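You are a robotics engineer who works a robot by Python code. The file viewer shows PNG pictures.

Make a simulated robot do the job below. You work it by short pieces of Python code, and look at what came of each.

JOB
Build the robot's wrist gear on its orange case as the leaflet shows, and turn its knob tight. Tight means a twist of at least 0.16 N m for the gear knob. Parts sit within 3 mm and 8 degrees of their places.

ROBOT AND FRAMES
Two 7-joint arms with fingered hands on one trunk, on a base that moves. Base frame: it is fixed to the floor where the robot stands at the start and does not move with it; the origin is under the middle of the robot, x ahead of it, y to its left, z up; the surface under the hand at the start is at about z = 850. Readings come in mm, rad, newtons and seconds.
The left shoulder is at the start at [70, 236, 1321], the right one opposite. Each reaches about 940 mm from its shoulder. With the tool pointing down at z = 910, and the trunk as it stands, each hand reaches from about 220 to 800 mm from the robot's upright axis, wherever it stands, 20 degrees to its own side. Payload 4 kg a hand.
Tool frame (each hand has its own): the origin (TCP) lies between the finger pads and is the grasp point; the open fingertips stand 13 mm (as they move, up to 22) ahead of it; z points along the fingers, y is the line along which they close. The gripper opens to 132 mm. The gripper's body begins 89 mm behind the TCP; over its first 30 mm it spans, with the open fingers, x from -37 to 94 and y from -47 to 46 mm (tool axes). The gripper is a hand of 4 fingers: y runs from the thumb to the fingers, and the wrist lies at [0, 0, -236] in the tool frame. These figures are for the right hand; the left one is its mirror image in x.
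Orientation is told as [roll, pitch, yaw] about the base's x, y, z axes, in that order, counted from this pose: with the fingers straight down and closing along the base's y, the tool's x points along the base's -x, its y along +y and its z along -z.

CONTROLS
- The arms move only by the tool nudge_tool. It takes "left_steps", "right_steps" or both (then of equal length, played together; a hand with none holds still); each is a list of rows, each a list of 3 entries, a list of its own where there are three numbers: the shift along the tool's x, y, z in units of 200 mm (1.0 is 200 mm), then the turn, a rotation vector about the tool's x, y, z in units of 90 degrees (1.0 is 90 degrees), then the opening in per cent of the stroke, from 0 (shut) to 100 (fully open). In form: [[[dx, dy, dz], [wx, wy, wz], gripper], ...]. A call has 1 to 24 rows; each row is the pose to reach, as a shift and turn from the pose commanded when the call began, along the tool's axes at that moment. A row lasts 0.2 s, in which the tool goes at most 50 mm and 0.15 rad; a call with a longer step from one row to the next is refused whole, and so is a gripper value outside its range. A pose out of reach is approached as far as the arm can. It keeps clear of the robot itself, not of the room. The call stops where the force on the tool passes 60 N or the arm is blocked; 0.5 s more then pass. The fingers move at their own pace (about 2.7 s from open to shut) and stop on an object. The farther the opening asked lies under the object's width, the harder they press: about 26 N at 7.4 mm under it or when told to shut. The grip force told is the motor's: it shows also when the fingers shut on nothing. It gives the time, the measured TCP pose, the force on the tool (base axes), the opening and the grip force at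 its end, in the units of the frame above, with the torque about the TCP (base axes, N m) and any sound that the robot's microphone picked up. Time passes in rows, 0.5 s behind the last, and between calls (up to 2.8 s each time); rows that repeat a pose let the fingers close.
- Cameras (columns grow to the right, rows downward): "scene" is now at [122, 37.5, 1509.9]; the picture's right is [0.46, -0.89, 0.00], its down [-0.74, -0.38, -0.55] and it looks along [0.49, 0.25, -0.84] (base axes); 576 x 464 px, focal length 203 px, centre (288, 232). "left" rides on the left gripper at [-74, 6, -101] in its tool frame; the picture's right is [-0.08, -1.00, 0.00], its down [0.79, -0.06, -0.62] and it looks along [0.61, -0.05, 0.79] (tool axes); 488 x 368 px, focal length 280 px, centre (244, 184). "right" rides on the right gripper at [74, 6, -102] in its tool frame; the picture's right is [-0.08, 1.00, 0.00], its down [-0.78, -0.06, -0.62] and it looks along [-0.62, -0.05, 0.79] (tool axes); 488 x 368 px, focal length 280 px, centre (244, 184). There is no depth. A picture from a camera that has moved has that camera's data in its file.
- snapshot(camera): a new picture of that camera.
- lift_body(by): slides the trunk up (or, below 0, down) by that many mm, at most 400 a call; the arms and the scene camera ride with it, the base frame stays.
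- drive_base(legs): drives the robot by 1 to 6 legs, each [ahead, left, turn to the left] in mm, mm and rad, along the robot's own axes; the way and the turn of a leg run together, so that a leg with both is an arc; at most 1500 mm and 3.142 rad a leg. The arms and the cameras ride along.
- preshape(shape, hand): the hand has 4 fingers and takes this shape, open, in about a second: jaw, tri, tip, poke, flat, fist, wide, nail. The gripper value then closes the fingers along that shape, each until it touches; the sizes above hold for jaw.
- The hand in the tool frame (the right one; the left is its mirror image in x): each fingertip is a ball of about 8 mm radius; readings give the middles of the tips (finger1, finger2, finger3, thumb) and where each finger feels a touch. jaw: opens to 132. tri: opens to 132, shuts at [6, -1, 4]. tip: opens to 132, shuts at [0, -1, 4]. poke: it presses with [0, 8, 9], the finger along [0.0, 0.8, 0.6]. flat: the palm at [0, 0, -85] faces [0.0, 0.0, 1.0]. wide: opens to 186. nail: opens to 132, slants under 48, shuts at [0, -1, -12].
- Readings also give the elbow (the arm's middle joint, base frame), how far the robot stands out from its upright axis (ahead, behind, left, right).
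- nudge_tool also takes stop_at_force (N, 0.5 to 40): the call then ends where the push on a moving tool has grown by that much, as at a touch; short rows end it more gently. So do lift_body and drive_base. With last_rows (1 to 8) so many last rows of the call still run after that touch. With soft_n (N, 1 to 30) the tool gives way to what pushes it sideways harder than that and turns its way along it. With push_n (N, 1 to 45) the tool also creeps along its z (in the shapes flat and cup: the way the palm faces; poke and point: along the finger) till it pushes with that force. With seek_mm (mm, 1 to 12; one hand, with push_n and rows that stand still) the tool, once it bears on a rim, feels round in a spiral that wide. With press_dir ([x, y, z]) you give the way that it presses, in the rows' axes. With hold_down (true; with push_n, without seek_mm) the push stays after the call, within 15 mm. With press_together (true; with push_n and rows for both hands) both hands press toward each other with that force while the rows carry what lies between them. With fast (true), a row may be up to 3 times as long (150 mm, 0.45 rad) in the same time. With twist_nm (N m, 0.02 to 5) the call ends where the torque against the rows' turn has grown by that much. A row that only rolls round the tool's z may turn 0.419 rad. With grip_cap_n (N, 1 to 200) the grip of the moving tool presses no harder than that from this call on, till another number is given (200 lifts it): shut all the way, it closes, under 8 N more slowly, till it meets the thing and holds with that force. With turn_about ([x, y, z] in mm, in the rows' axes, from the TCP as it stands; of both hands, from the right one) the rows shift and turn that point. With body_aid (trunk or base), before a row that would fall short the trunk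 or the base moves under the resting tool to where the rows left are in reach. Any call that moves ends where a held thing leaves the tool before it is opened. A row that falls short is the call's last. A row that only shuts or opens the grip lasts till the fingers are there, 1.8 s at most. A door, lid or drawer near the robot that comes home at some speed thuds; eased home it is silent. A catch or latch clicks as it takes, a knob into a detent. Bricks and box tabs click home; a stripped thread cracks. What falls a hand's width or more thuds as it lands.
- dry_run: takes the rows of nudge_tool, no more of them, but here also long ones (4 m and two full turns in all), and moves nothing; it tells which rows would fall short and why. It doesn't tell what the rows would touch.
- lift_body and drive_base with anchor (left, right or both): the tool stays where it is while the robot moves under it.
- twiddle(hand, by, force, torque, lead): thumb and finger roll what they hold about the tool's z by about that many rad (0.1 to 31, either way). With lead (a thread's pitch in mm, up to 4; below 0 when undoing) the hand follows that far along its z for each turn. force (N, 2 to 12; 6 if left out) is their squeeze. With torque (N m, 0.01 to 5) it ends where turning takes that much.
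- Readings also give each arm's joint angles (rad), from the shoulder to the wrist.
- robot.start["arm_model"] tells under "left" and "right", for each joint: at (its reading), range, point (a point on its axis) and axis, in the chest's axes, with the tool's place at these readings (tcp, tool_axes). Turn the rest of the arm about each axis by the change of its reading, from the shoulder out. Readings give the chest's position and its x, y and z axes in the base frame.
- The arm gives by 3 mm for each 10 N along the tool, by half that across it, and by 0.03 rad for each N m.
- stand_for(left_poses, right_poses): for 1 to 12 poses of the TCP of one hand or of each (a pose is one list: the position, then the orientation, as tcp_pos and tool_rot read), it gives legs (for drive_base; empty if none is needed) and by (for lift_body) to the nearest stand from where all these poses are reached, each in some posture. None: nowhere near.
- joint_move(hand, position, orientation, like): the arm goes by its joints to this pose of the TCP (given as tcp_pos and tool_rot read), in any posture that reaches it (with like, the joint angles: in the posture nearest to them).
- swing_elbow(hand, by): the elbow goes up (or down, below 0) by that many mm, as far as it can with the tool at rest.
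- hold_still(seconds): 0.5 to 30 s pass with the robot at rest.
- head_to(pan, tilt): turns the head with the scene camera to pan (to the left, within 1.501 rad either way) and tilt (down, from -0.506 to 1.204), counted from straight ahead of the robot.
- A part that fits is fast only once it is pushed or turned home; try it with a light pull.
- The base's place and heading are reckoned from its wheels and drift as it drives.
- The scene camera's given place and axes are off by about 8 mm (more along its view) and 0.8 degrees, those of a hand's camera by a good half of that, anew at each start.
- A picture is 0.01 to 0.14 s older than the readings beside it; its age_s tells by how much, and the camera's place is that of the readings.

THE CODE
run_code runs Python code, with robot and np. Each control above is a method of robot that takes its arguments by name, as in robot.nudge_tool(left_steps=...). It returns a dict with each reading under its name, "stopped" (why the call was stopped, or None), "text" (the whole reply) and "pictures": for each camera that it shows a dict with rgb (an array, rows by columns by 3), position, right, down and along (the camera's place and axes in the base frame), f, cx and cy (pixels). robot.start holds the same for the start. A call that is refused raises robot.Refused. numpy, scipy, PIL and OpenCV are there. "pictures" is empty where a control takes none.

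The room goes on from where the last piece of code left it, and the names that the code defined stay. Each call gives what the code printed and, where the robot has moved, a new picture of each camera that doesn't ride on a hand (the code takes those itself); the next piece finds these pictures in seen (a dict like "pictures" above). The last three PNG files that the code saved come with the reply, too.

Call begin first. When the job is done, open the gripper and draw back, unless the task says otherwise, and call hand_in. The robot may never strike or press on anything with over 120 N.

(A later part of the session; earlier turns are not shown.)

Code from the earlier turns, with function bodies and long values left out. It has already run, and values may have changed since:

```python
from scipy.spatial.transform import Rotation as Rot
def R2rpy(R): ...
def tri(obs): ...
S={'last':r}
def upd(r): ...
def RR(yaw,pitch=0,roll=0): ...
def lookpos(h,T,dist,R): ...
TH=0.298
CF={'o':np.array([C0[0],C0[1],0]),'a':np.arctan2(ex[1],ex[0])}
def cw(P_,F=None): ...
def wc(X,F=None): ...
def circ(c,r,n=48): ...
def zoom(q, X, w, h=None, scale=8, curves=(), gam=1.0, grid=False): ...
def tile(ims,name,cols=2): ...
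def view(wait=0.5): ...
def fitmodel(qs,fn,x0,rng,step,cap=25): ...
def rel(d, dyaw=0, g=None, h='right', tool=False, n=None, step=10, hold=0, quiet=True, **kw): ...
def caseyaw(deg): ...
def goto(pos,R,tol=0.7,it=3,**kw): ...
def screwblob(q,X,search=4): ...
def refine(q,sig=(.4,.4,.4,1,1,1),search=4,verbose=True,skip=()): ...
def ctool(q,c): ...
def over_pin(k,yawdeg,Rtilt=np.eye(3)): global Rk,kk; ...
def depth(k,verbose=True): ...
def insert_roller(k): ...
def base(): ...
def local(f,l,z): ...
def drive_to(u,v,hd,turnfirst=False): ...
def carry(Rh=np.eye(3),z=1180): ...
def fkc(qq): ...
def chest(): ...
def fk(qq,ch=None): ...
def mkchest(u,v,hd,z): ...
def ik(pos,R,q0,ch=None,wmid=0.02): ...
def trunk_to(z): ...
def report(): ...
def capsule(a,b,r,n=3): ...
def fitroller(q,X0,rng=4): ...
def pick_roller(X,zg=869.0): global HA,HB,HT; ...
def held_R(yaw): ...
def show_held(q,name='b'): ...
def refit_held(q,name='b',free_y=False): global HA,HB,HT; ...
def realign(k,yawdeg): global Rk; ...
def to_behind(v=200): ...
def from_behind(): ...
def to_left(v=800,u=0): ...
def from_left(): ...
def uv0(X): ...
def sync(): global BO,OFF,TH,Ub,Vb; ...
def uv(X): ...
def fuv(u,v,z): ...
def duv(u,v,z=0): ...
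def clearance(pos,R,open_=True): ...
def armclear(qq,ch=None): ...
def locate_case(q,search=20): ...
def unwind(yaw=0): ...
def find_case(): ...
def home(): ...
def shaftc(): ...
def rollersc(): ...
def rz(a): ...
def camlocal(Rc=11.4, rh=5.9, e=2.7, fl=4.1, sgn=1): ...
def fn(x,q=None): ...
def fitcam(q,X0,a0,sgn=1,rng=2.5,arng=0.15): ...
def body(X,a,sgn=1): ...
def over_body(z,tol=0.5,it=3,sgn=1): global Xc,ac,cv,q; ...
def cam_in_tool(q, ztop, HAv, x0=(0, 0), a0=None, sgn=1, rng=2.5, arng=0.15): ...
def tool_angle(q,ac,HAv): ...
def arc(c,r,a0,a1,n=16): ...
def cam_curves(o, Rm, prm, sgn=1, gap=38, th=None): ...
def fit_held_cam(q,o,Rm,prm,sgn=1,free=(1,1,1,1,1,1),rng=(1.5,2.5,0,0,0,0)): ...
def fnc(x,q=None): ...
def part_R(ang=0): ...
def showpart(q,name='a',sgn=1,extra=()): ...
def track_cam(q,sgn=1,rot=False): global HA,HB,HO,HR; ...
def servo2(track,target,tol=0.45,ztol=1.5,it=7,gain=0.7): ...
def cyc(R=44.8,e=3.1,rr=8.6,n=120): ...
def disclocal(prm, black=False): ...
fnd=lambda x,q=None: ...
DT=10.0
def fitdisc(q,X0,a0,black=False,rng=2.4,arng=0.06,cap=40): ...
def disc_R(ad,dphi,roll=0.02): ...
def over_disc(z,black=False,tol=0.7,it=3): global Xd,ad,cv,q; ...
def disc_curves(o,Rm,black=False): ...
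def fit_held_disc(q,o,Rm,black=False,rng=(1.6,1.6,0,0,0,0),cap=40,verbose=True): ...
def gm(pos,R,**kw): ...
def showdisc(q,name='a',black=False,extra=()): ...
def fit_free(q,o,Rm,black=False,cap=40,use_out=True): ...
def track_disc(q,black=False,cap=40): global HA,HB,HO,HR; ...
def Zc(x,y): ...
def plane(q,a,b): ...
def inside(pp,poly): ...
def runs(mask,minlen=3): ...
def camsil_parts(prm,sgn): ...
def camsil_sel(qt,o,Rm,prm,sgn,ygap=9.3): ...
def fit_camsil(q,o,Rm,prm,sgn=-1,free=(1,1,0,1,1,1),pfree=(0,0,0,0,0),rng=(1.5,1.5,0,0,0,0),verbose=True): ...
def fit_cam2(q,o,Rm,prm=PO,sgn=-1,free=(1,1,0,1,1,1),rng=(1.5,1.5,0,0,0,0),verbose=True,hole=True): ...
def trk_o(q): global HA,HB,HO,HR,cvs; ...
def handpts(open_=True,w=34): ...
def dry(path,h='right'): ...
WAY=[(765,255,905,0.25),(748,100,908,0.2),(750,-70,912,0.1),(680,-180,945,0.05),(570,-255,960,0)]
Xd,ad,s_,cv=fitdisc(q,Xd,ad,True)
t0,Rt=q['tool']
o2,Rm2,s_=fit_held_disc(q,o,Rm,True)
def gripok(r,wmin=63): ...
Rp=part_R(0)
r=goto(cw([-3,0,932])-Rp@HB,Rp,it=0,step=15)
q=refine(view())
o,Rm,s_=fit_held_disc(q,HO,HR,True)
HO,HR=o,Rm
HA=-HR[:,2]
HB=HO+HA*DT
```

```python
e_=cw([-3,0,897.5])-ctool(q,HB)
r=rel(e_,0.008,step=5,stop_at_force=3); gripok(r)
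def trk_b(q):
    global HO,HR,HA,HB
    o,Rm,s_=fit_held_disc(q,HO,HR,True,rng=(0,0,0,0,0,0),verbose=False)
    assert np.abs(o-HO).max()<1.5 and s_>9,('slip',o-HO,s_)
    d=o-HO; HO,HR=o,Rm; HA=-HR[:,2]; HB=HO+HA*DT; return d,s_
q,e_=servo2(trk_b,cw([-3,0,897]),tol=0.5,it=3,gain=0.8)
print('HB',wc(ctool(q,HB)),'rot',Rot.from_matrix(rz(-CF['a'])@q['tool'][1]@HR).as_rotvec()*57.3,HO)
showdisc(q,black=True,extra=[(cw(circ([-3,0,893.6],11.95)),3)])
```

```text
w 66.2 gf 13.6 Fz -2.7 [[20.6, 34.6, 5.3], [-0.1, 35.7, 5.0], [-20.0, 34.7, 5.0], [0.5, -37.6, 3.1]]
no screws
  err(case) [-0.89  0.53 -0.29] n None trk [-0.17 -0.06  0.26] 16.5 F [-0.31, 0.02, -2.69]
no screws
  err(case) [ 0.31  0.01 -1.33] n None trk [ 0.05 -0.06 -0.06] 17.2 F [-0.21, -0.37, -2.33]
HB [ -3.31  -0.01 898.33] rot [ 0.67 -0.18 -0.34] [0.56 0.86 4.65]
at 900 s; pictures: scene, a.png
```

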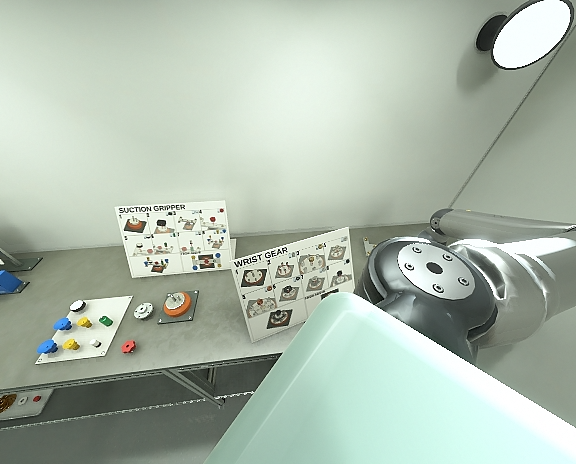

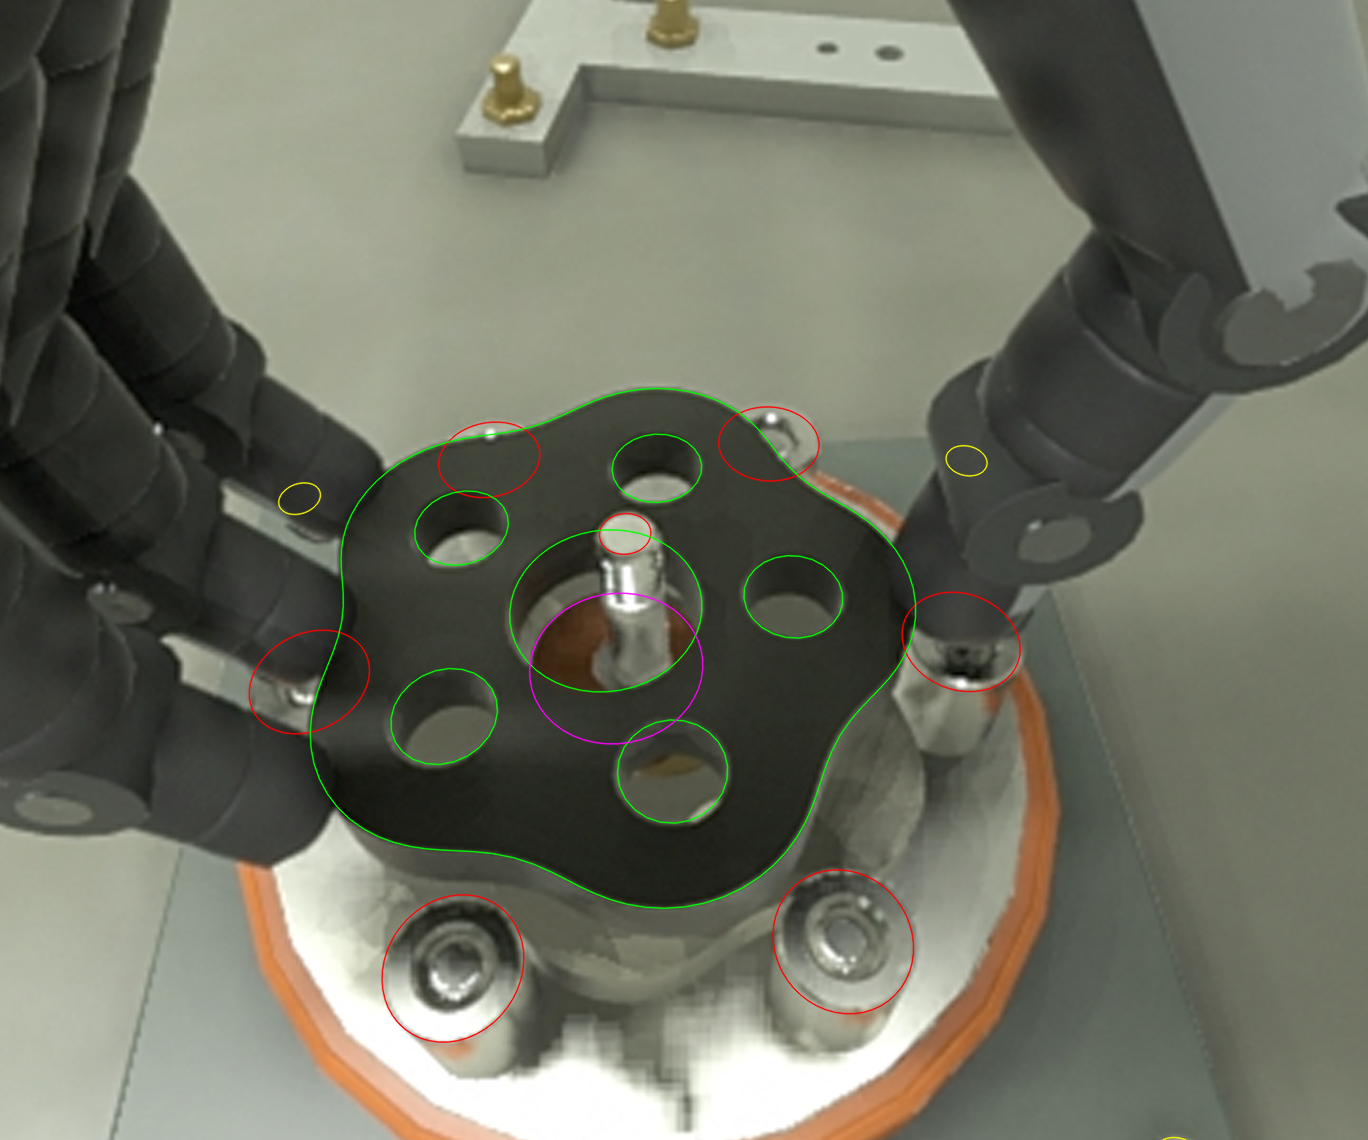

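```python
r=rel([0,0,-3],step=1.5,stop_at_force=3,quiet=False)
r=rel([0,0,0],hold=4,push_n=3,quiet=False)
q=refine(view()); print(trk_b(q))
print('HB',wc(ctool(q,HB)),'rot',Rot.from_matrix(rz(-CF['a'])@q['tool'][1]@HR).as_rotvec()*57.3,HO,S['last']['right_mean force'])
showdisc(q,black=True,extra=[(cw(circ([-3,0,893.6],11.95)),3)])
```

```text
right t 900.7 pos [526.6, -138.2, 909.5] rot [0.011, -0.011, 0.251] F [0.2, -0.3, -2.5] M [0.03, 0.0, 0.05] w 66.2 gf 14.1 stop None
   | right_touch: [[20.6, 35.3, 4.1], [0.0, 34.7, 4.5], [-20.1, 33.4, 5.2], [0.6, -38.1, 3.1]]
   | right joints allow a turn about the tool's z of: [3.142, -3.491]
right t 902.1 pos [527.1, -138.7, 909.3] rot [0.011, -0.009, 0.251] F [-0.8, 1.0, -1.3] M [0.0, 0.03, -0.04] w 66.2 gf 13.6 stop None
   | right_touch: [[21.4, 34.8, 4.9], [1.3, 35.2, 5.8], [-19.9, 33.9, 4.9], [0.9, -39.5, 4.3]]
   | right joints allow a turn about the tool's z of: [3.142, -3.491]
no screws
(array([-0.03, -0.03, -0.  ]), np.float64(15.706691977977364))
HB [ -2.43  -1.06 894.11] rot [ 0.72 -0.04 -0.3 ] [0.53 0.83 4.65] [0.1, 0.14, -0.9]
at 903 s; pictures: scene, a.png
```

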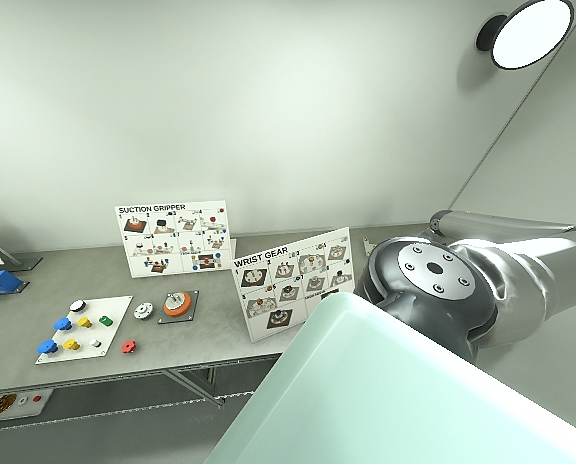

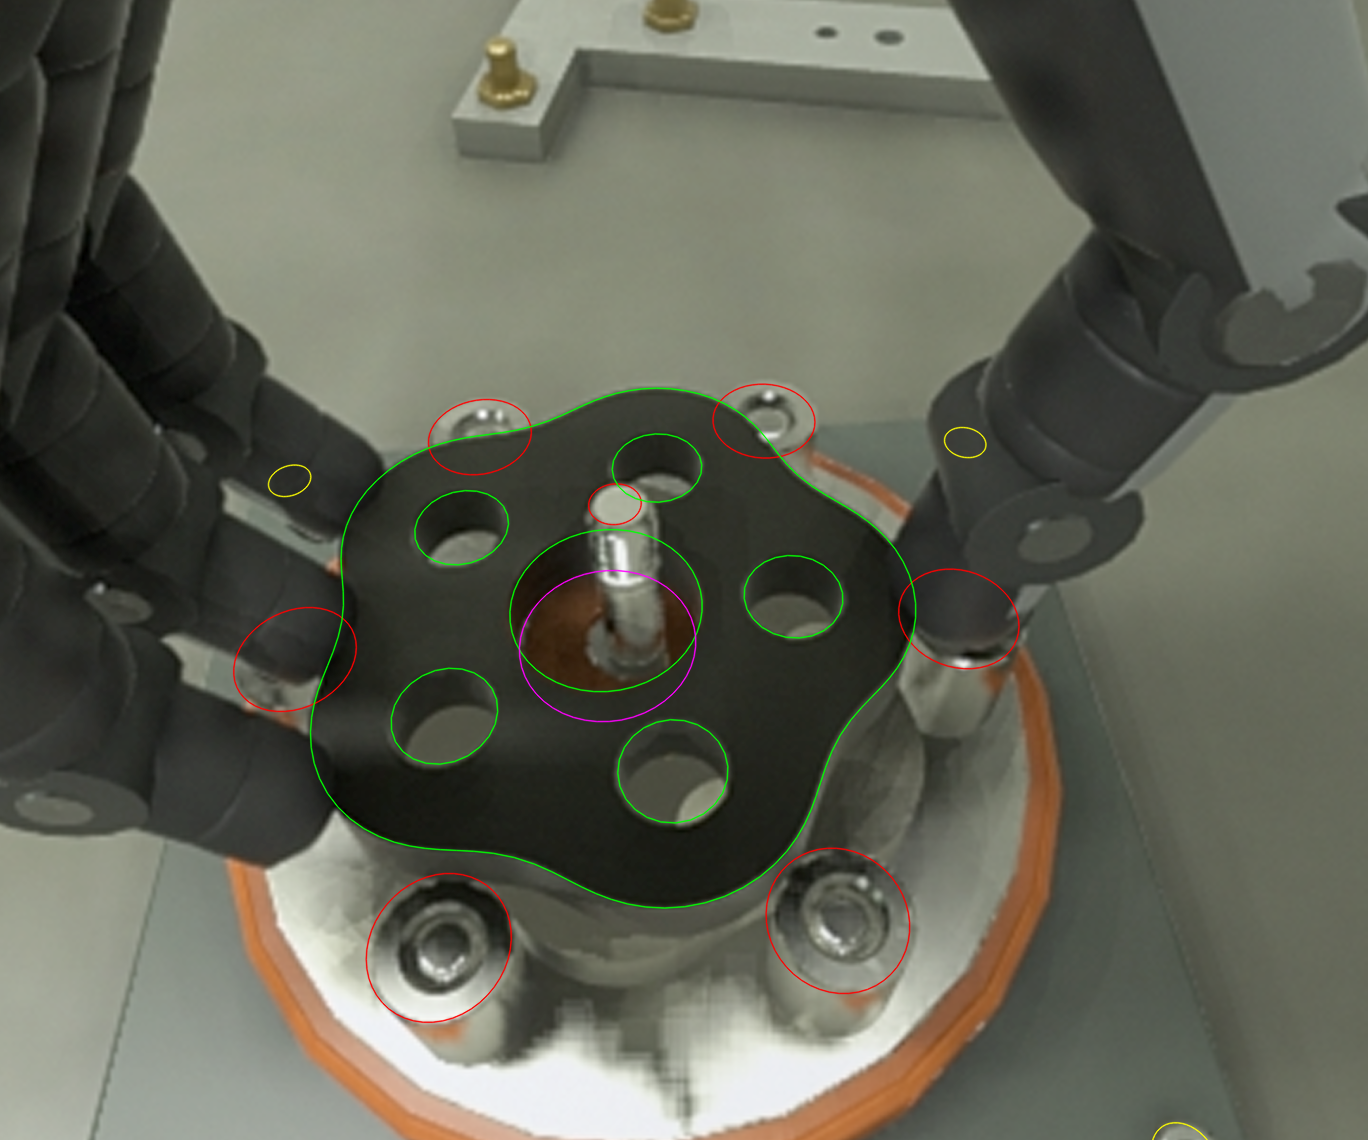

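```python
for i in range(3):
    e_=(cw([-2.7,0,894.1])-ctool(q,HB))*[1,1,0]
    if np.linalg.norm(e_)<0.5: break
    r=rel(e_*0.9)
    q=refine(view(),verbose=False); trk_b(q); print('HB',wc(ctool(q,HB)),S['last']['right_mean force'])
r=rel([0,0,0],g=60,hold=2,quiet=False)
q=refine(view())
tile([zoom(q,(244,170),360,300,3.6,[],gam=0.7)[0]],'a',1)
```

```text
no screws
HB [ -3.19   0.58 894.14] [-0.15, -0.66, 1.86]
no screws
HB [ -3.1    0.26 894.11] [0.9, -0.09, 2.07]
right t 907.1 pos [527.6, -138.0, 909.8] rot [0.012, -0.012, 0.25] F [0.3, 0.4, -0.5] M [0.01, -0.02, -0.02] w 76.8 gf 0.0 stop None
   | right joints allow a turn about the tool's z of: [3.142, -3.491]
no screws
at 908 s; pictures: scene, a.png
```

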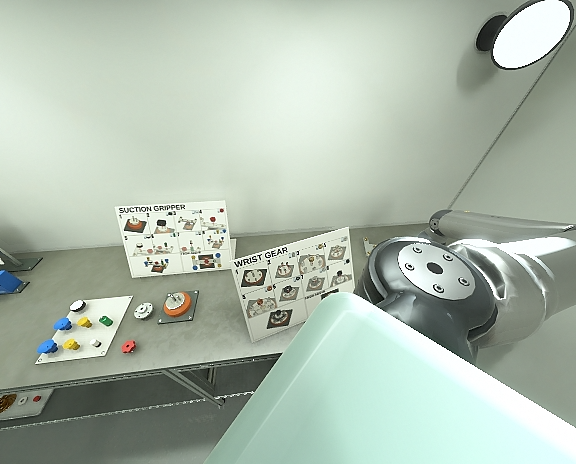

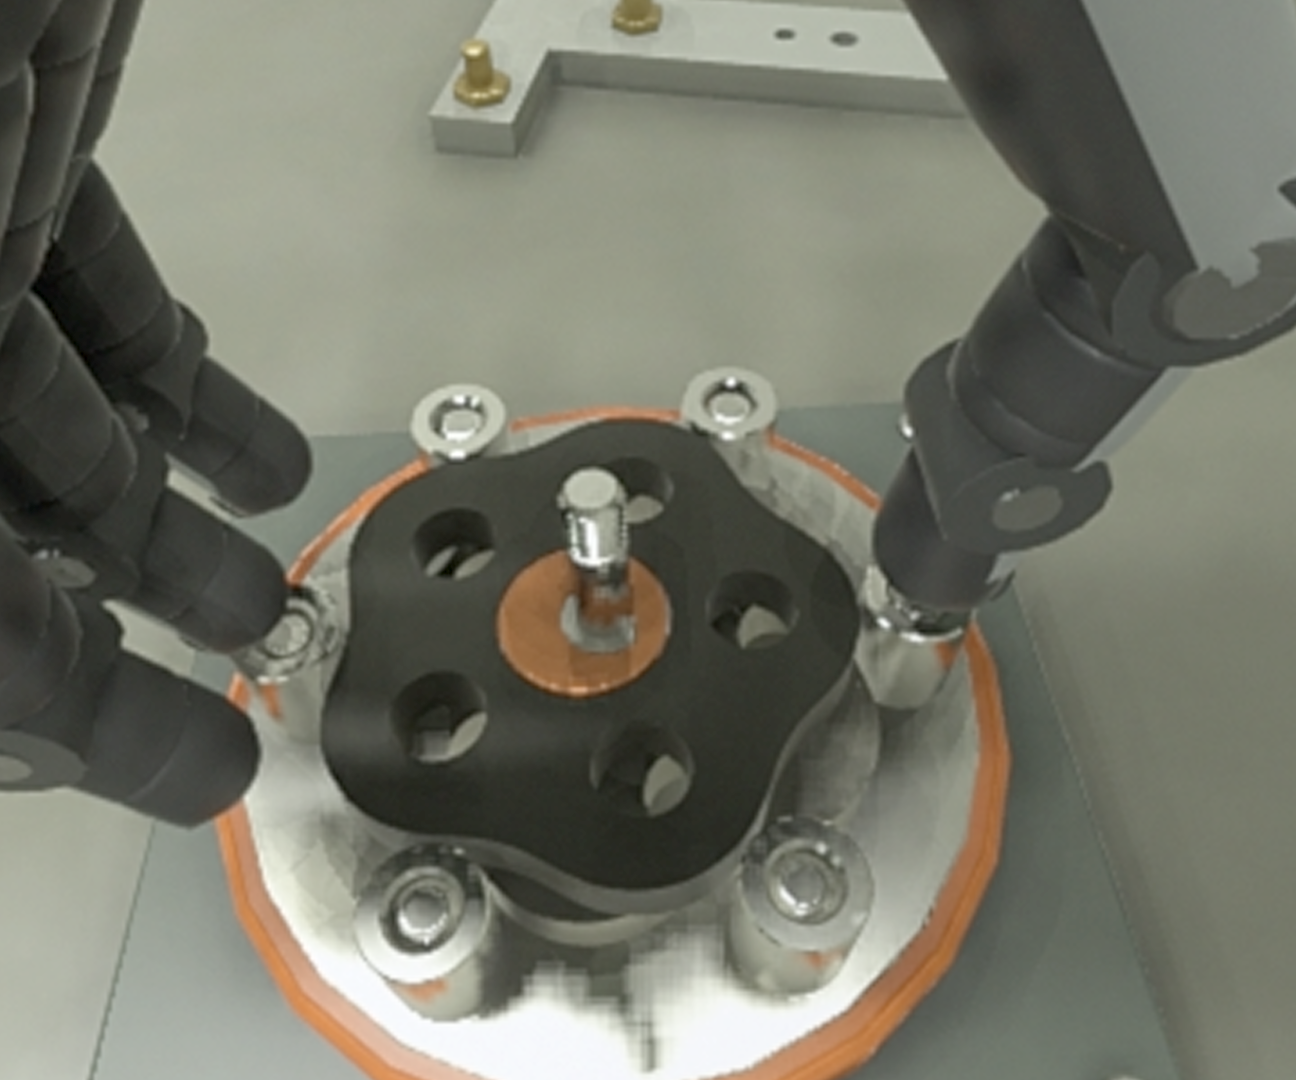

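```python
r=rel([0,0,45],step=10); assert not r['stopped']
goto(cw([0,15,965]),RR(caseyaw(0),0.3),it=0); report()
q=refine(view())
t0,Rt=q['tool']; o=Rt.T@(cw([-3,0,893.8])-t0); Rm=Rt.T@rz(CF['a'])
o,Rm=fit_free(q,o,Rm,True)
print('disc centre case',wc(t0+Rt@o),'rot',Rot.from_matrix(rz(-CF['a'])@Rt@Rm).as_rotvec()*57.3)
qtop=q
tile([zoom(q,cw([0,0,890]),190,170,6.5,[(ctool(q,c),1) for c in disc_curves(o,Rm,True)],gam=0.6)[0]],'a',1)
```

```text
tcp [ 517.13 -266.99  965.3 ] q [ 1.24  2.01 -1.9   1.42 -1.26  0.29  0.16] elbow [ 365.56 -232.54 1412.4 ] {'leaf': 193, 'wall': 230, 'rwall': 394} {'leaf': 130, 'leaf2': 616, 'wall': 249, 'rwall': 385, 'table': 95} chest 1383.4
screws [1, 2, 3] res 0.195 shift [-0.71 -0.03 -0.92]
o [-8.37  3.71 73.76] up [ 37.64  -1.76 -92.63] dr [-0.67 -0.   -0.11] 27.2
disc centre case [ -2.75   0.04 891.3 ] rot [ 4.71  1.14 -1.09]
at 911 s; pictures: scene, a.png
```

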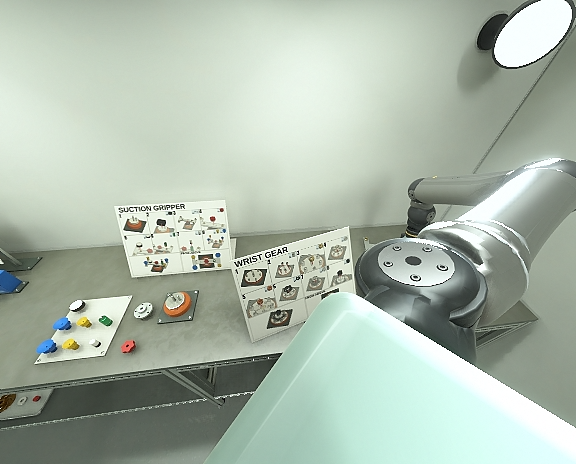

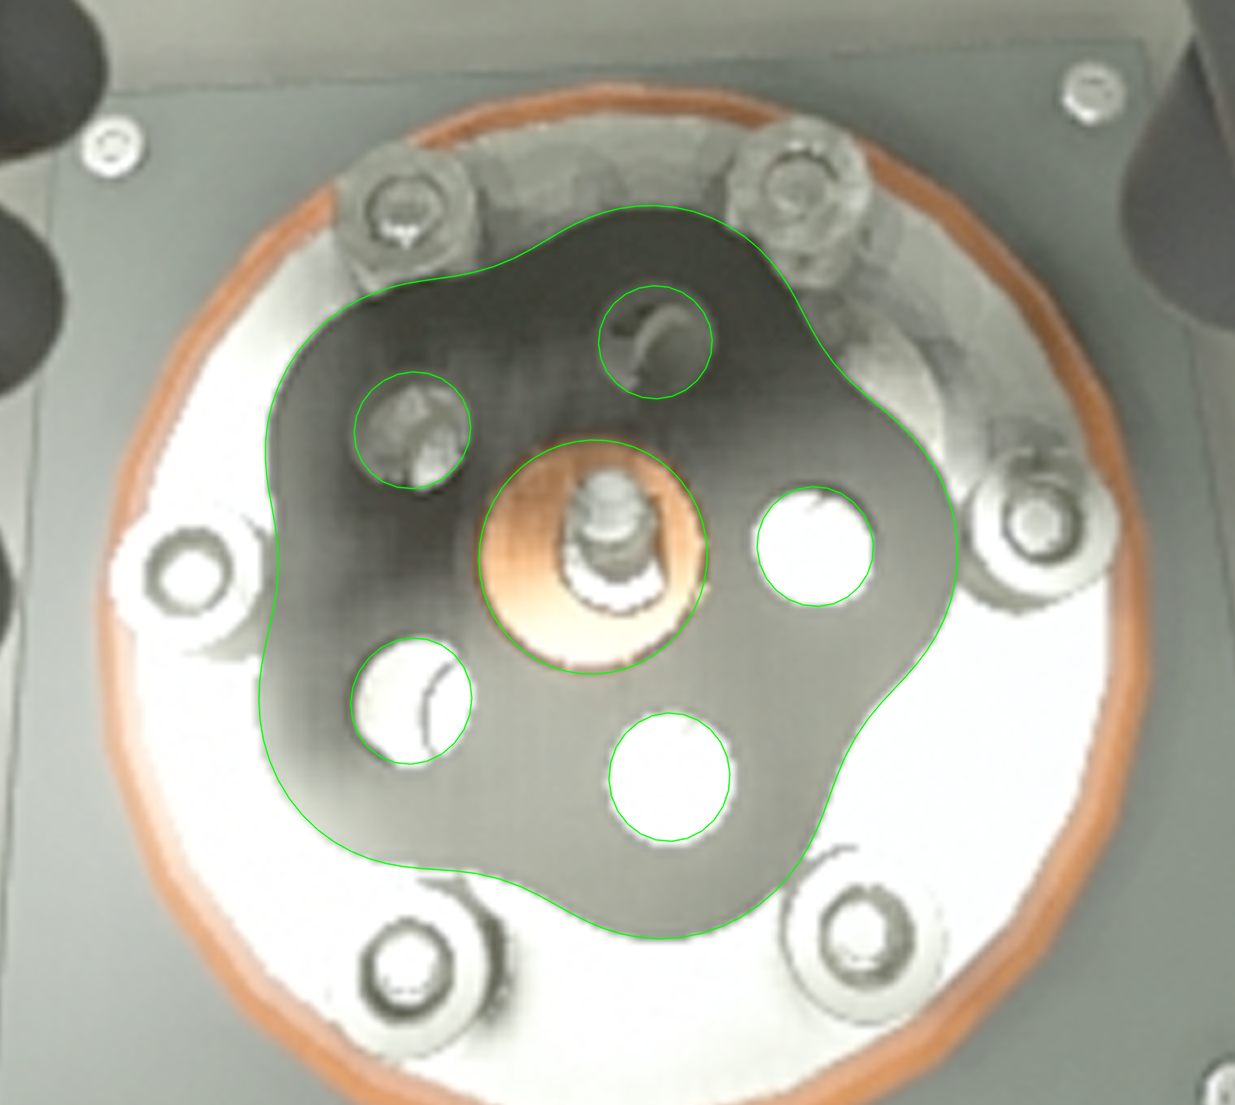

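```python
ims=[]; QS=[]
for pos_,yaw_ in [([0,-22,950],0),([18,-8,950],65)]:
    goto(cw(pos_),RR(caseyaw(yaw_)),it=0)
    q=refine(view()); QS.append(q)
    t0,Rt=q['tool']; o=Rt.T@(cw([-3,0,893.8])-t0); Rm=Rt.T@rz(CF['a'])
    o,Rm=fit_free(q,o,Rm,True)
    print('disc centre case',wc(t0+Rt@o),'rot',Rot.from_matrix(rz(-CF['a'])@Rt@Rm).as_rotvec()*57.3)
    ims.append(zoom(q,cw([0,0,890]),190,160,3.6,[(ctool(q,c),1) for c in disc_curves(o,Rm,True)],gam=0.6)[0])
tile(ims,'a',2); report()
```

```text
screws [1, 2, 3] res 0.105 shift [ 0.74 -0.41 -0.32]
o [-24.88   2.68  56.36] up [   0.85   -0.26 -100.  ] dr [ 0.01  0.07 -0.11] 18.8
disc centre case [ -2.96   0.85 892.47] rot [ 0.46  0.08 -0.63]
screws [0, 1] res 0.075 shift [-0.16 -0.26 -0.47]
o [-22.01   3.23  56.41] up [  0.76   1.13 -99.99] dr [-0.7  -0.    0.31] 25.0
disc centre case [ -2.8   -0.11 894.32] rot [ 0.66  0.48 -1.08]
tcp [ 496.68 -284.16  951.  ] q [ 1.13  2.25 -2.01  1.71 -0.76  0.18 -0.9 ] elbow [ 291.2  -252.66 1455.8 ] {'leaf': 238, 'wall': 339, 'rwall': 375} {'leaf': 172, 'leaf2': 671, 'wall': 330, 'rwall': 347, 'table': 87} chest 1387.0
at 915 s; pictures: scene, a.png
```

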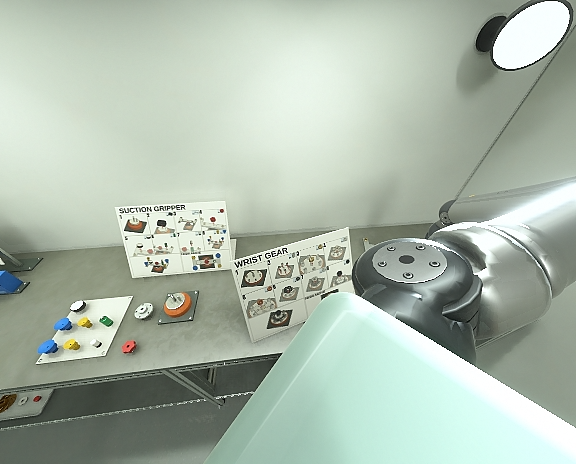

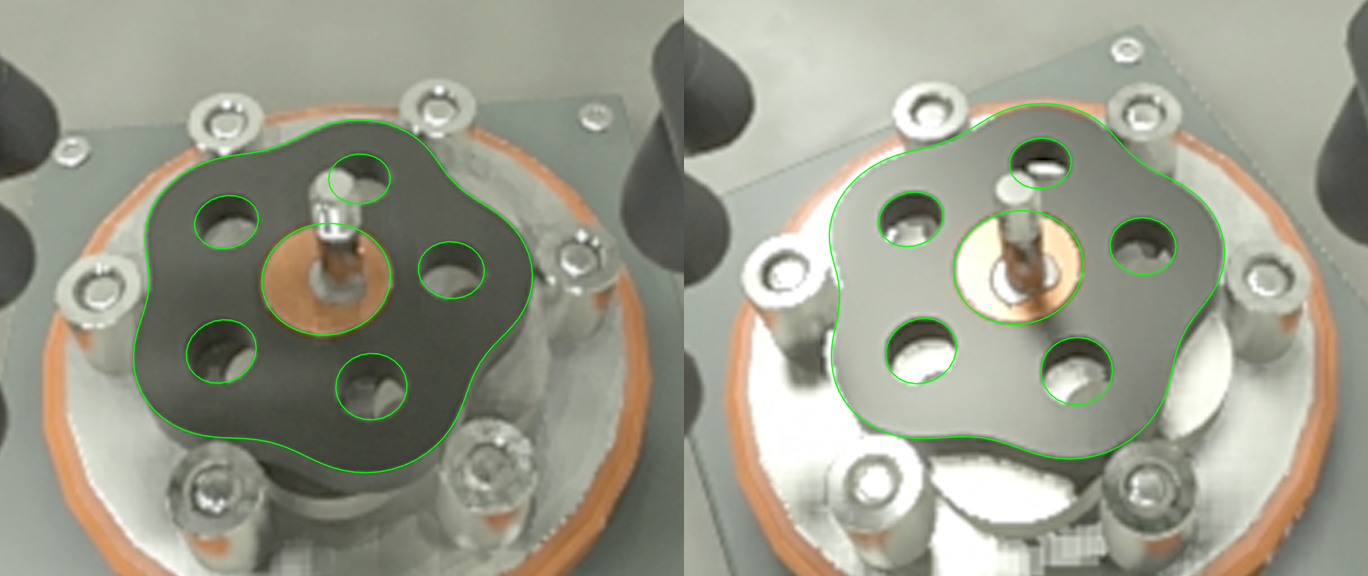

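```python
goto(cw([0,0,965]),RR(caseyaw(0)),it=0)
for u_,v_,z_,y_ in WAY[::-1][:4]:
    r=goto(fuv(u_,v_,max(z_,935)),RR(TH+y_),it=0,step=25); assert not r['stopped']
report()
from_behind(); report()
a=S['last']['robot x, y, heading'][2]
goto(local(480,-290,1200),RR(a),it=0); report()
drive_to(0,860,0)
upd(robot.head_to(pan=-0.3,tilt=0.8)); report()
```

```text
tcp [749.18  99.9  939.3 ] q [ 1.42  1.28 -1.81  1.29 -1.18  0.06  0.61] elbow [ 538.61  -61.18 1358.7 ] {'leaf': 102, 'wall': 88, 'rwall': 601} {'leaf': 60, 'leaf2': 216, 'wall': 83, 'rwall': 754, 'table': 75} chest 1384.7
tcp [ 711.07  166.59 1187.7 ] q [ 2.26  1.2  -2.33  1.59 -1.46  0.22  0.6 ] elbow [ 533.49  -60.21 1522.6 ] {'leaf': 284, 'wall': 126, 'rwall': 606} {'leaf': 109, 'leaf2': 227, 'wall': 122, 'rwall': 827, 'table': 324} chest 1448.5
tcp [ 543.75  331.   1198.7 ] q [ 2.14  0.89 -2.12  2.01 -1.33  0.27  1.05] elbow [ 546.86   48.06 1560.4 ] {'leaf': 271, 'wall': 288, 'rwall': 711} {'leaf': 76, 'leaf2': 285, 'wall': 287, 'rwall': 978, 'table': 335} chest 1449.8
base [-13.63 859.17  -0.01] None
tcp [ 462.12  567.24 1198.3 ] q [ 2.14  0.89 -2.12  2.   -1.34  0.28  1.05] elbow [ 265.57  367.31 1563.  ] {'leaf': 332, 'wall': 375, 'rwall': 1030} {'leaf': 176, 'leaf2': 348, 'wall': 372, 'rwall': 1219, 'table': 334} chest 1449.0
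at 939 s; pictures: scene
```

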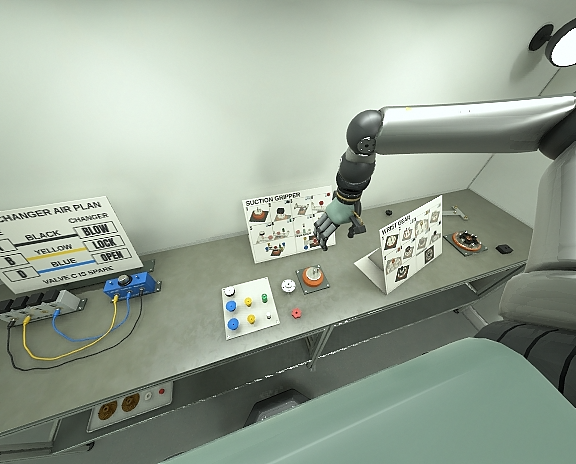

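```python
goto(fuv(510,680,1110),RR(TH),it=0)
trunk_to(1330); report()
goto(fuv(510,690,975),RR(TH),it=0); report()
F1=view()
goto(fuv(535,715,975),RR(TH-1.2),it=0); report()
F2=view()
X0=fuv(531,690,878)
tile([zoom(F1,(244,184),488,368,1.4,[],gam=0.9)[0],zoom(F2,(244,184),488,368,1.4,[],gam=0.9)[0]],'b',2)
z1=zoom(F1,X0,120,120,5.7,[],gam=1.2); z2=zoom(F2,X0,120,120,5.7,[],gam=1.2)
tile([z1[0],z2[0]],'a',2)
```

```text
tcp [509.29 678.84 993.5 ] q [ 1.88  0.55 -2.09  1.78 -1.16  0.18  1.2 ] elbow [ 354.28  461.15 1410.9 ] {'leaf': 276, 'wall': 328, 'rwall': 1125} {'leaf': 245, 'leaf2': 200, 'wall': 325, 'rwall': 1331, 'table': 130} chest 1331.3
tcp [509.89 690.34 973.1 ] q [ 1.83  0.51 -2.09  1.76 -1.14  0.15  1.22] elbow [ 361.12  469.96 1398.  ] {'leaf': 274, 'wall': 327, 'rwall': 1136} {'leaf': 259, 'leaf2': 188, 'wall': 324, 'rwall': 1342, 'table': 109} chest 1330.5
tcp [535.07 712.41 973.7 ] q [ 1.77  0.45 -2.    1.64 -1.22  0.15  2.37] elbow [ 375.45  494.84 1380.3 ] {'leaf': 274, 'wall': 305, 'rwall': 1158} {'leaf': 282, 'leaf2': 140, 'wall': 283, 'rwall': 1376, 'table': 110} chest 1328.8
at 947 s; pictures: scene, b.png, a.png
```

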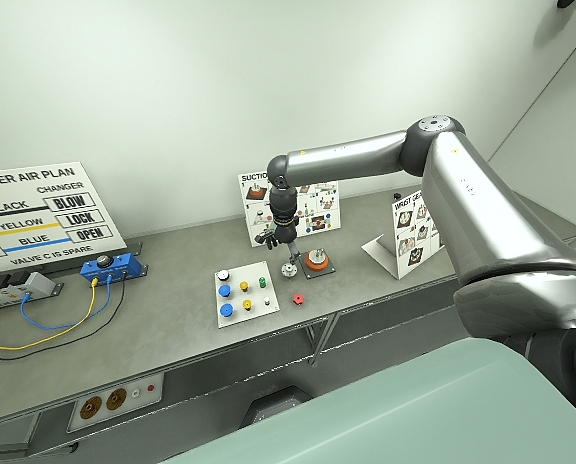

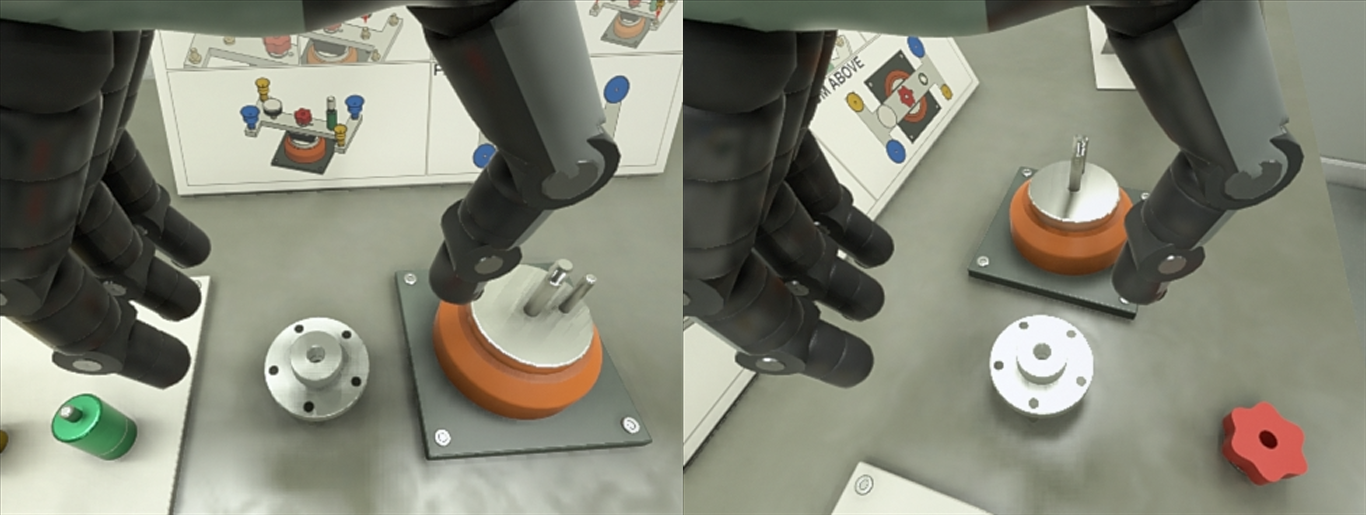

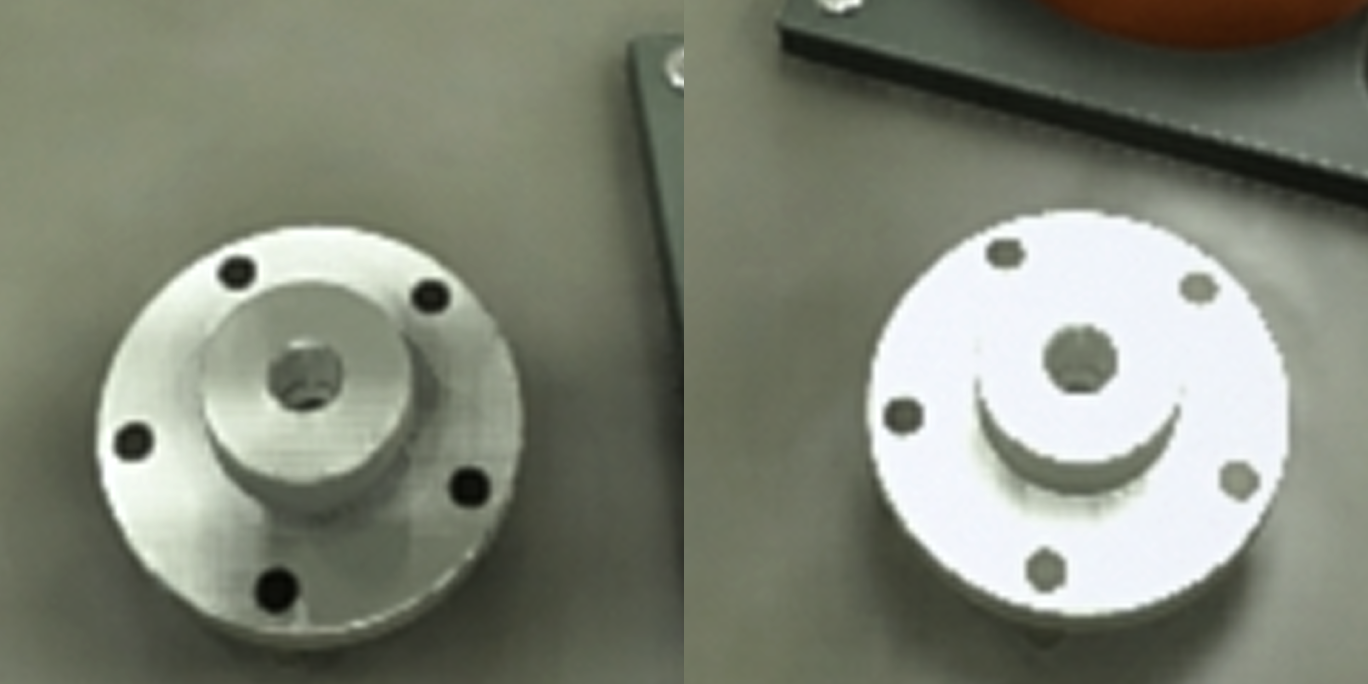

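```python
pts1=[(237,272),(430,297),(469,486),(277,590),(133,442)]; pts2=[(903-684,415),(1005-684,253),(1198-684,287),(1238-684,481),(1045-684,570)]
P5=[]
for a_,b_ in zip(pts1,pts2):
    X,res=tri([(F1,*z1[1](*a_)),(F2,*z2[1](*b_))]); P5.append(X); print(uv(X),res)
P5=np.array(P5); Xf=P5.mean(0); print(uv(Xf),np.linalg.norm(P5-Xf,axis=1))
af=np.arctan2(*(P5[2]-Xf)[1::-1]); print(np.degrees(af-TH))
FP=np.array([29.,23.9,2.6,13.5,4.7,11.0])  # plate R, pin circle, dot r, hub r, bore r, hub height
def flocal(p):
    return [circ([0,0,0],p[0],90),circ([0,0,p[5]],p[3],50),circ([0,0,p[5]],p[4],30)]+[circ([p[1]*np.cos(k*2*np.pi/5),p[1]*np.sin(k*2*np.pi/5),0],p[2],16) for k in range(5)]
def fn(x,q=None):
    o_=Xf+x[:3]+([x[10],x[11],0] if q is F2 else 0); return [c@rz(af+x[3]/24).T+o_ for c in flocal(FP+x[4:10])]
x=np.zeros(12)
for i in range(4): x,s_=fitmodel([F1,F2],fn,x,[0]*12,[.6]*12,cap=50)
print(x,s_,FP+x[4:10],uv(Xf+x[:3]),np.degrees(af+x[3]/24-TH))
tile([zoom(F1,Xf,100,100,6.8,fn(x,F1),gam=1.2)[0],zoom(F2,Xf,100,100,6.8,fn(x,F2),gam=1.2)[0]],'a',2)
```

```text
[543.54 704.75 877.55] [array([-0.1,  0.2]), array([-0.1, -0.2])]
[537.67 677.5  877.52] [array([-0.2,  0.3]), array([-0.2, -0.3])]
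[510.01 674.65 877.76] [array([-0.1,  0.2]), array([-0.1, -0.2])]
[498.69 700.07 877.1 ] [array([-0. ,  0.1]), array([-0.1, -0.1])]
[519.44 718.73 877.41] [array([-0.1,  0.2]), array([-0.2, -0.2])]
[521.87 695.14 877.47] [23.7  23.68 23.67 23.7  23.72]
-120.05943134056069
[-0.35 -0.15 -0.21 -0.   -0.4  -0.14 -0.05  0.09 -0.    0.58  0.44  0.08] 32.782229747720734 [28.6  23.76  2.55 13.59  4.7  11.58] [521.49 695.08 877.25] -120.06646484215287
at 947 s; pictures: a.png
```

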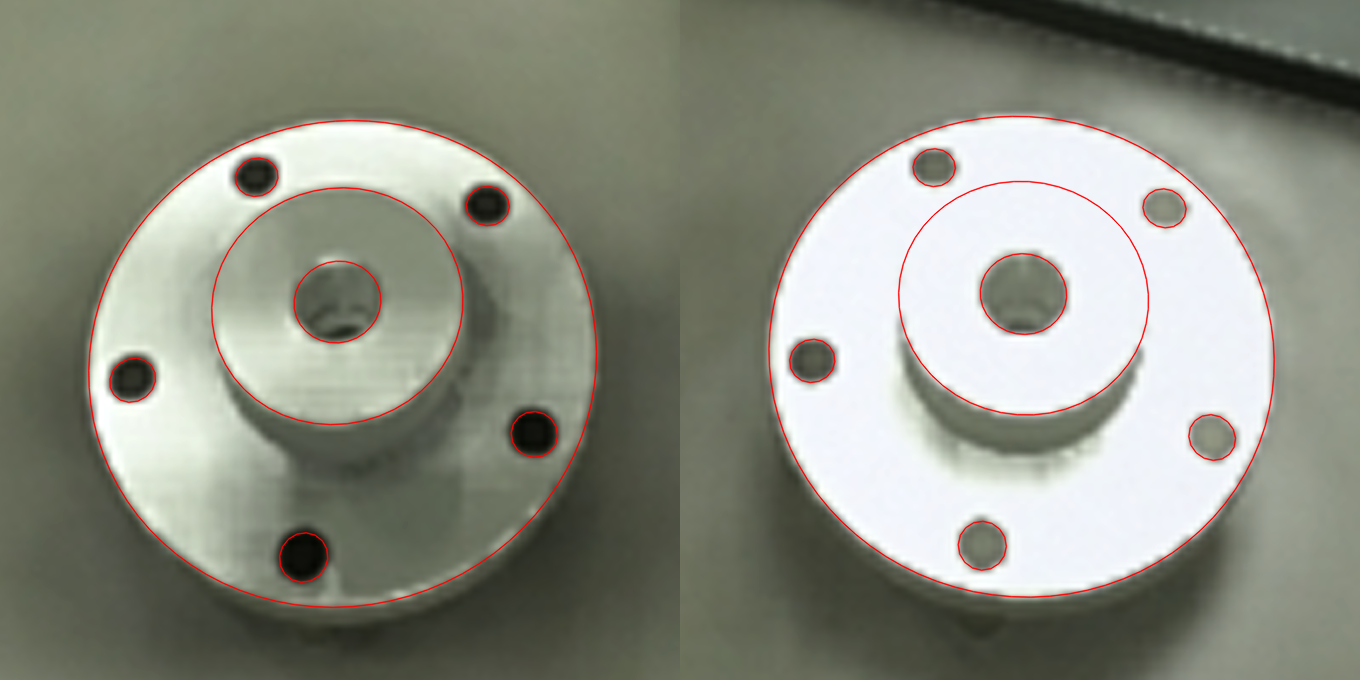

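```python
FP=FP+x[4:10]; Xf=Xf+x[:3]+[x[10]/2,x[11]/2,0]; af=af+x[3]/24
def fitflange(q,X0,a0,rng=1.6,cap=50,zfree=False):
    loc=flocal(FP)
    fn=lambda x,q=None:[c@rz(x[2]/24).T+[x[0],x[1],x[3] if zfree else X0[2]] for c in loc]
    x,s_=fitmodel(q,fn,[X0[0],X0[1],a0*24,X0[2]],[rng,rng,0.8,0],[.8,.8,.8,.5],cap=cap)
    return np.array([x[0],x[1],x[3] if zfree else X0[2]]),x[2]/24,s_,fn(x)
Rl=RR(TH-np.radians(72),-0.35)
pos=lookpos('right',Xf+[0,0,-8],175,Rl); print(uv(pos))
goto(pos,Rl,it=0,step=15); report()
q=view(); X_,a_,s_,cv=fitflange(q,Xf,af); print(uv(X_),s_)
ex=[(circ(X_-[0,0,t_],FP[0]),k+1) for k,t_ in enumerate((6,8,10))]
tile([zoom(q,Xf-[0,0,8],130,130,5.2,[],gam=1.0)[0],zoom(q,Xf-[0,0,8],130,130,5.2,cv+ex,gam=1.0)[0]],'a',2); F3=q
```

```text
[510.19 737.99 892.12]
tcp [512.56 739.14 891.7 ] q [ 1.62  0.11 -2.12  1.51 -1.33 -0.08  2.67] elbow [ 402.3   605.53 1332.9 ] {'leaf': 294, 'wall': 351, 'rwall': 1272} {'leaf': 358, 'leaf2': 120, 'wall': 307, 'rwall': 1439, 'table': 21} chest 1330.2
[521.41 699.59 877.25] 25.942599538723282
at 949 s; pictures: scene, a.png
```

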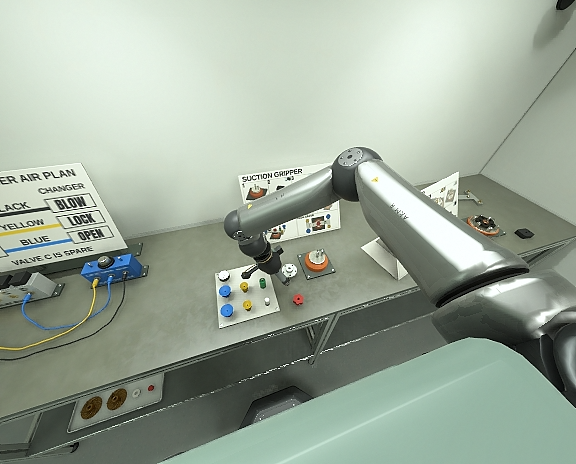

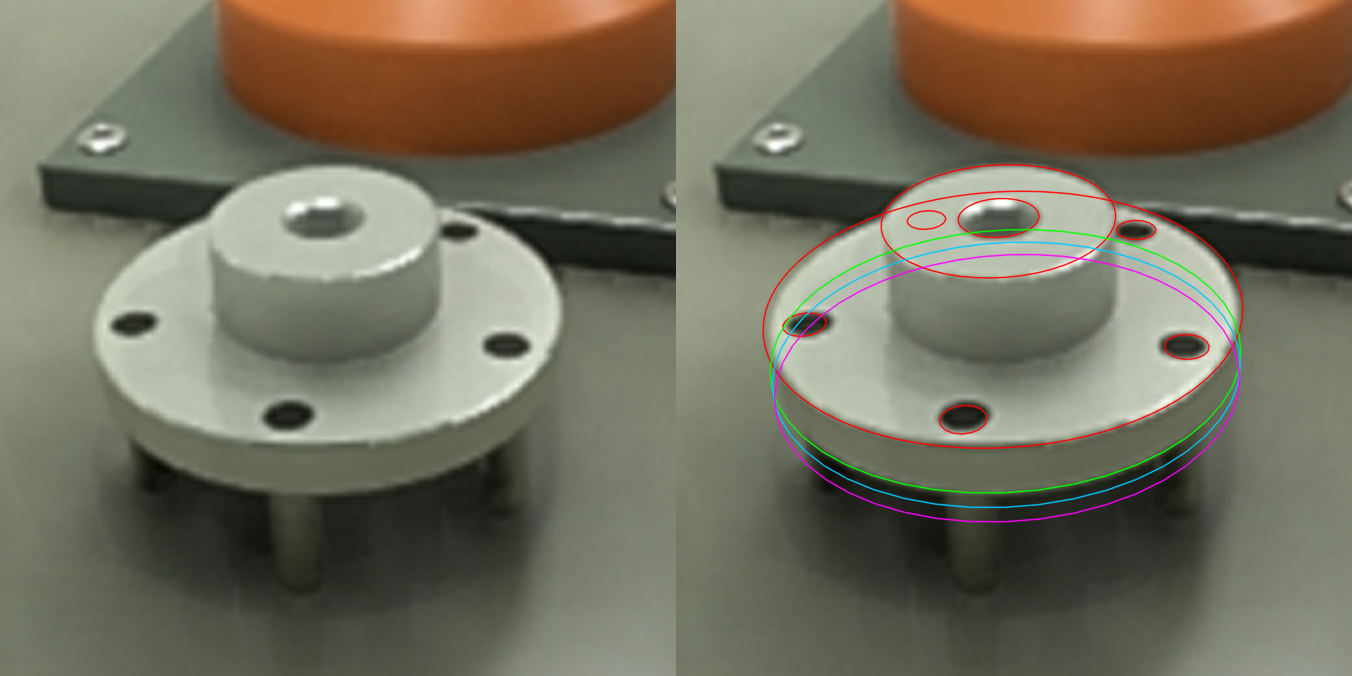

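```python
def fn(x,q=None):
    o_=Xf+x[:3]+([x[10],x[11],0] if q is F2 else [-x[10],-x[11],0] if q is F1 else 0); L=flocal(FP+x[4:10])
    if q is F3: L=[L[0][(np.cos(np.linspace(0,2*np.pi,len(L[0]))+af-TH+np.radians(72))<0.7)]]*0+[arc([0,0,0],FP[0]+x[4],np.degrees(TH-af)-72+45,np.degrees(TH-af)-72+315,60)]+L[1:]
    return [c@rz(af+x[3]/24).T+o_ for c in L]
x=np.zeros(12); x[2]=-2.4; x[:2]=0
for i in range(5): x,s_=fitmodel([F1,F2,F3],fn,x,[0]*12,[.7]*12,cap=50)
print(x,s_,FP+x[4:10],uv(Xf+x[:3]),np.degrees(af+x[3]/24-TH))
o_=Xf+x[:3]; a_=af+x[3]/24; p_=FP+x[4:10]
ex=[(circ(o_-[0,0,6],p_[0]),1)]+[(circ((o_+p_[1]*np.array([np.cos(a_+k*2*np.pi/5),np.sin(a_+k*2*np.pi/5),0]))*[1,1,0]+[0,0,851.3],2.8),2) for k in range(5)]
tile([zoom(F1,Xf,100,100,6.8,fn(x,F1),gam=1.2)[0],zoom(F3,Xf-[0,0,10],120,120,5.66,fn(x,F3)+ex,gam=0.7)[0]],'a',2)
```

```text
[ 1.14 -0.41 -3.47  0.01  0.45  0.33  0.02  0.34 -0.09  0.02 -0.14 -0.89] 32.17056986086555 [29.06 24.09  2.57 13.92  4.61 11.6 ] [522.73 694.4  873.78] -120.05077923565067
Traceback (most recent call last):
  File "code156", line 11, in <module>
    tile([zoom(F1,Xf,100,100,6.8,fn(x,F1),gam=1.2)[0],zoom(F3,Xf-[0,0,10],120,120,5.66,fn(x,F3)+ex,gam=0.7)[0]],'a',2)
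    ~~~~^^^^^^^^^^^^^^^^^^^^^^^^^^^^^^^^^^^^^^^^^^^^^^^^^^^^^^^^^^^^^^^^^^^^^^^^^^^^^^^^^^^^^^^^^^^^^^^^^^^^^^^^^^^^^^
  File "code25", line 33, in tile
    Image.fromarray(np.vstack([np.hstack(ims[i:i+cols]) for i in range(0,len(ims),cols)])).save(name+'.png')
                               ~~~~~~~~~^^^^^^^^^^^^^^^
ValueError: all the input array dimensions except for the concatenation axis must match exactly, but along dimension 0, the array at index 0 has size 680 and the array at index 1 has size 679
at 949 s; pictures: none, as the robot has not moved
```

```python
tile([zoom(F3,Xf-[0,0,10],120,120,8,fn(x,F3)+ex,gam=0.7)[0]],'b',1)
Xf=o_.copy(); af=a_; FP=np.array([29.,24.,2.55,13.95,4.6,11.7])
def flange_curves(o,Rm,camdir=None):
    # camdir: direction to the camera in the part's frame; hides the far rim behind the hub
    L=flocal(FP)
    if camdir is not None:
        c=np.array(camdir); sh=-c[:2]/c[2]*FP[5]; out=[]
        def vis(P_): 
            t=np.clip(((P_[:,:2])@sh)/(sh@sh),0,1); return np.linalg.norm(P_[:,:2]-t[:,None]*sh,axis=1)>FP[3]+1
        for k,cu in enumerate(L):
            if k in (1,2): out.append(cu)
            else: out+=[cu[g] for g in runs(vis(cu),5)]
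        L=out
    return [c@Rm.T+o for c in L]
def fitflange(q,X0,a0,rng=1.6,cap=50,zfree=True):
    loc=flange_curves(np.zeros(3),np.eye(3),rz(-a0)@(q['position']-X0))
    fn=lambda x,q=None:[c@rz(x[2]/24).T+[x[0],x[1],x[3] if zfree else X0[2]] for c in loc]
    x,s_=fitmodel(q,fn,[X0[0],X0[1],a0*24,X0[2]],[rng,rng,0,0],[.8,.8,.8,.5],cap=cap)
    x,s_=fitmodel(q,fn,x,[0]*4,[.5]*4,cap=cap)
    return np.array([x[0],x[1],x[3] if zfree else X0[2]]),x[2]/24,s_,fn(x)
rel([0,0,25],step=12)
rel([0,0,0],g=58,hold=1)
yawp=af+np.radians(120-72)
Rf=RR(yawp,0,0.02); FG=np.array([0,-1.,4.2])
goto(Xf+[0,0,38]-Rf@FG,Rf,it=0,step=12); report()
q=view(); Xf,af,s_,cv=fitflange(q,Xf,af,2.4); print(uv(Xf),np.degrees(af-TH),s_,S['last']['right_fingertips'])
tile([zoom(q,(244,170),360,300,3.6,cv,gam=0.9)[0]],'a',1)
```

```text
tcp [522.4  695.06 913.7 ] q [ 1.72  0.48 -2.11  1.68 -1.07  0.06  2.44] elbow [ 373.72  480.01 1356.1 ] {'leaf': 242, 'wall': 323, 'rwall': 1145} {'leaf': 267, 'leaf2': 119, 'wall': 296, 'rwall': 1358, 'table': 49} chest 1326.5
[523.26 694.05 873.38] -120.04371338995693 34.1503150049153 [[23.3, 47.4, 5.3], [-0.1, 46.3, 4.5], [-23.5, 46.0, 5.5], [-0.2, -49.1, 2.8]]
at 952 s; pictures: scene, b.png, a.png
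```

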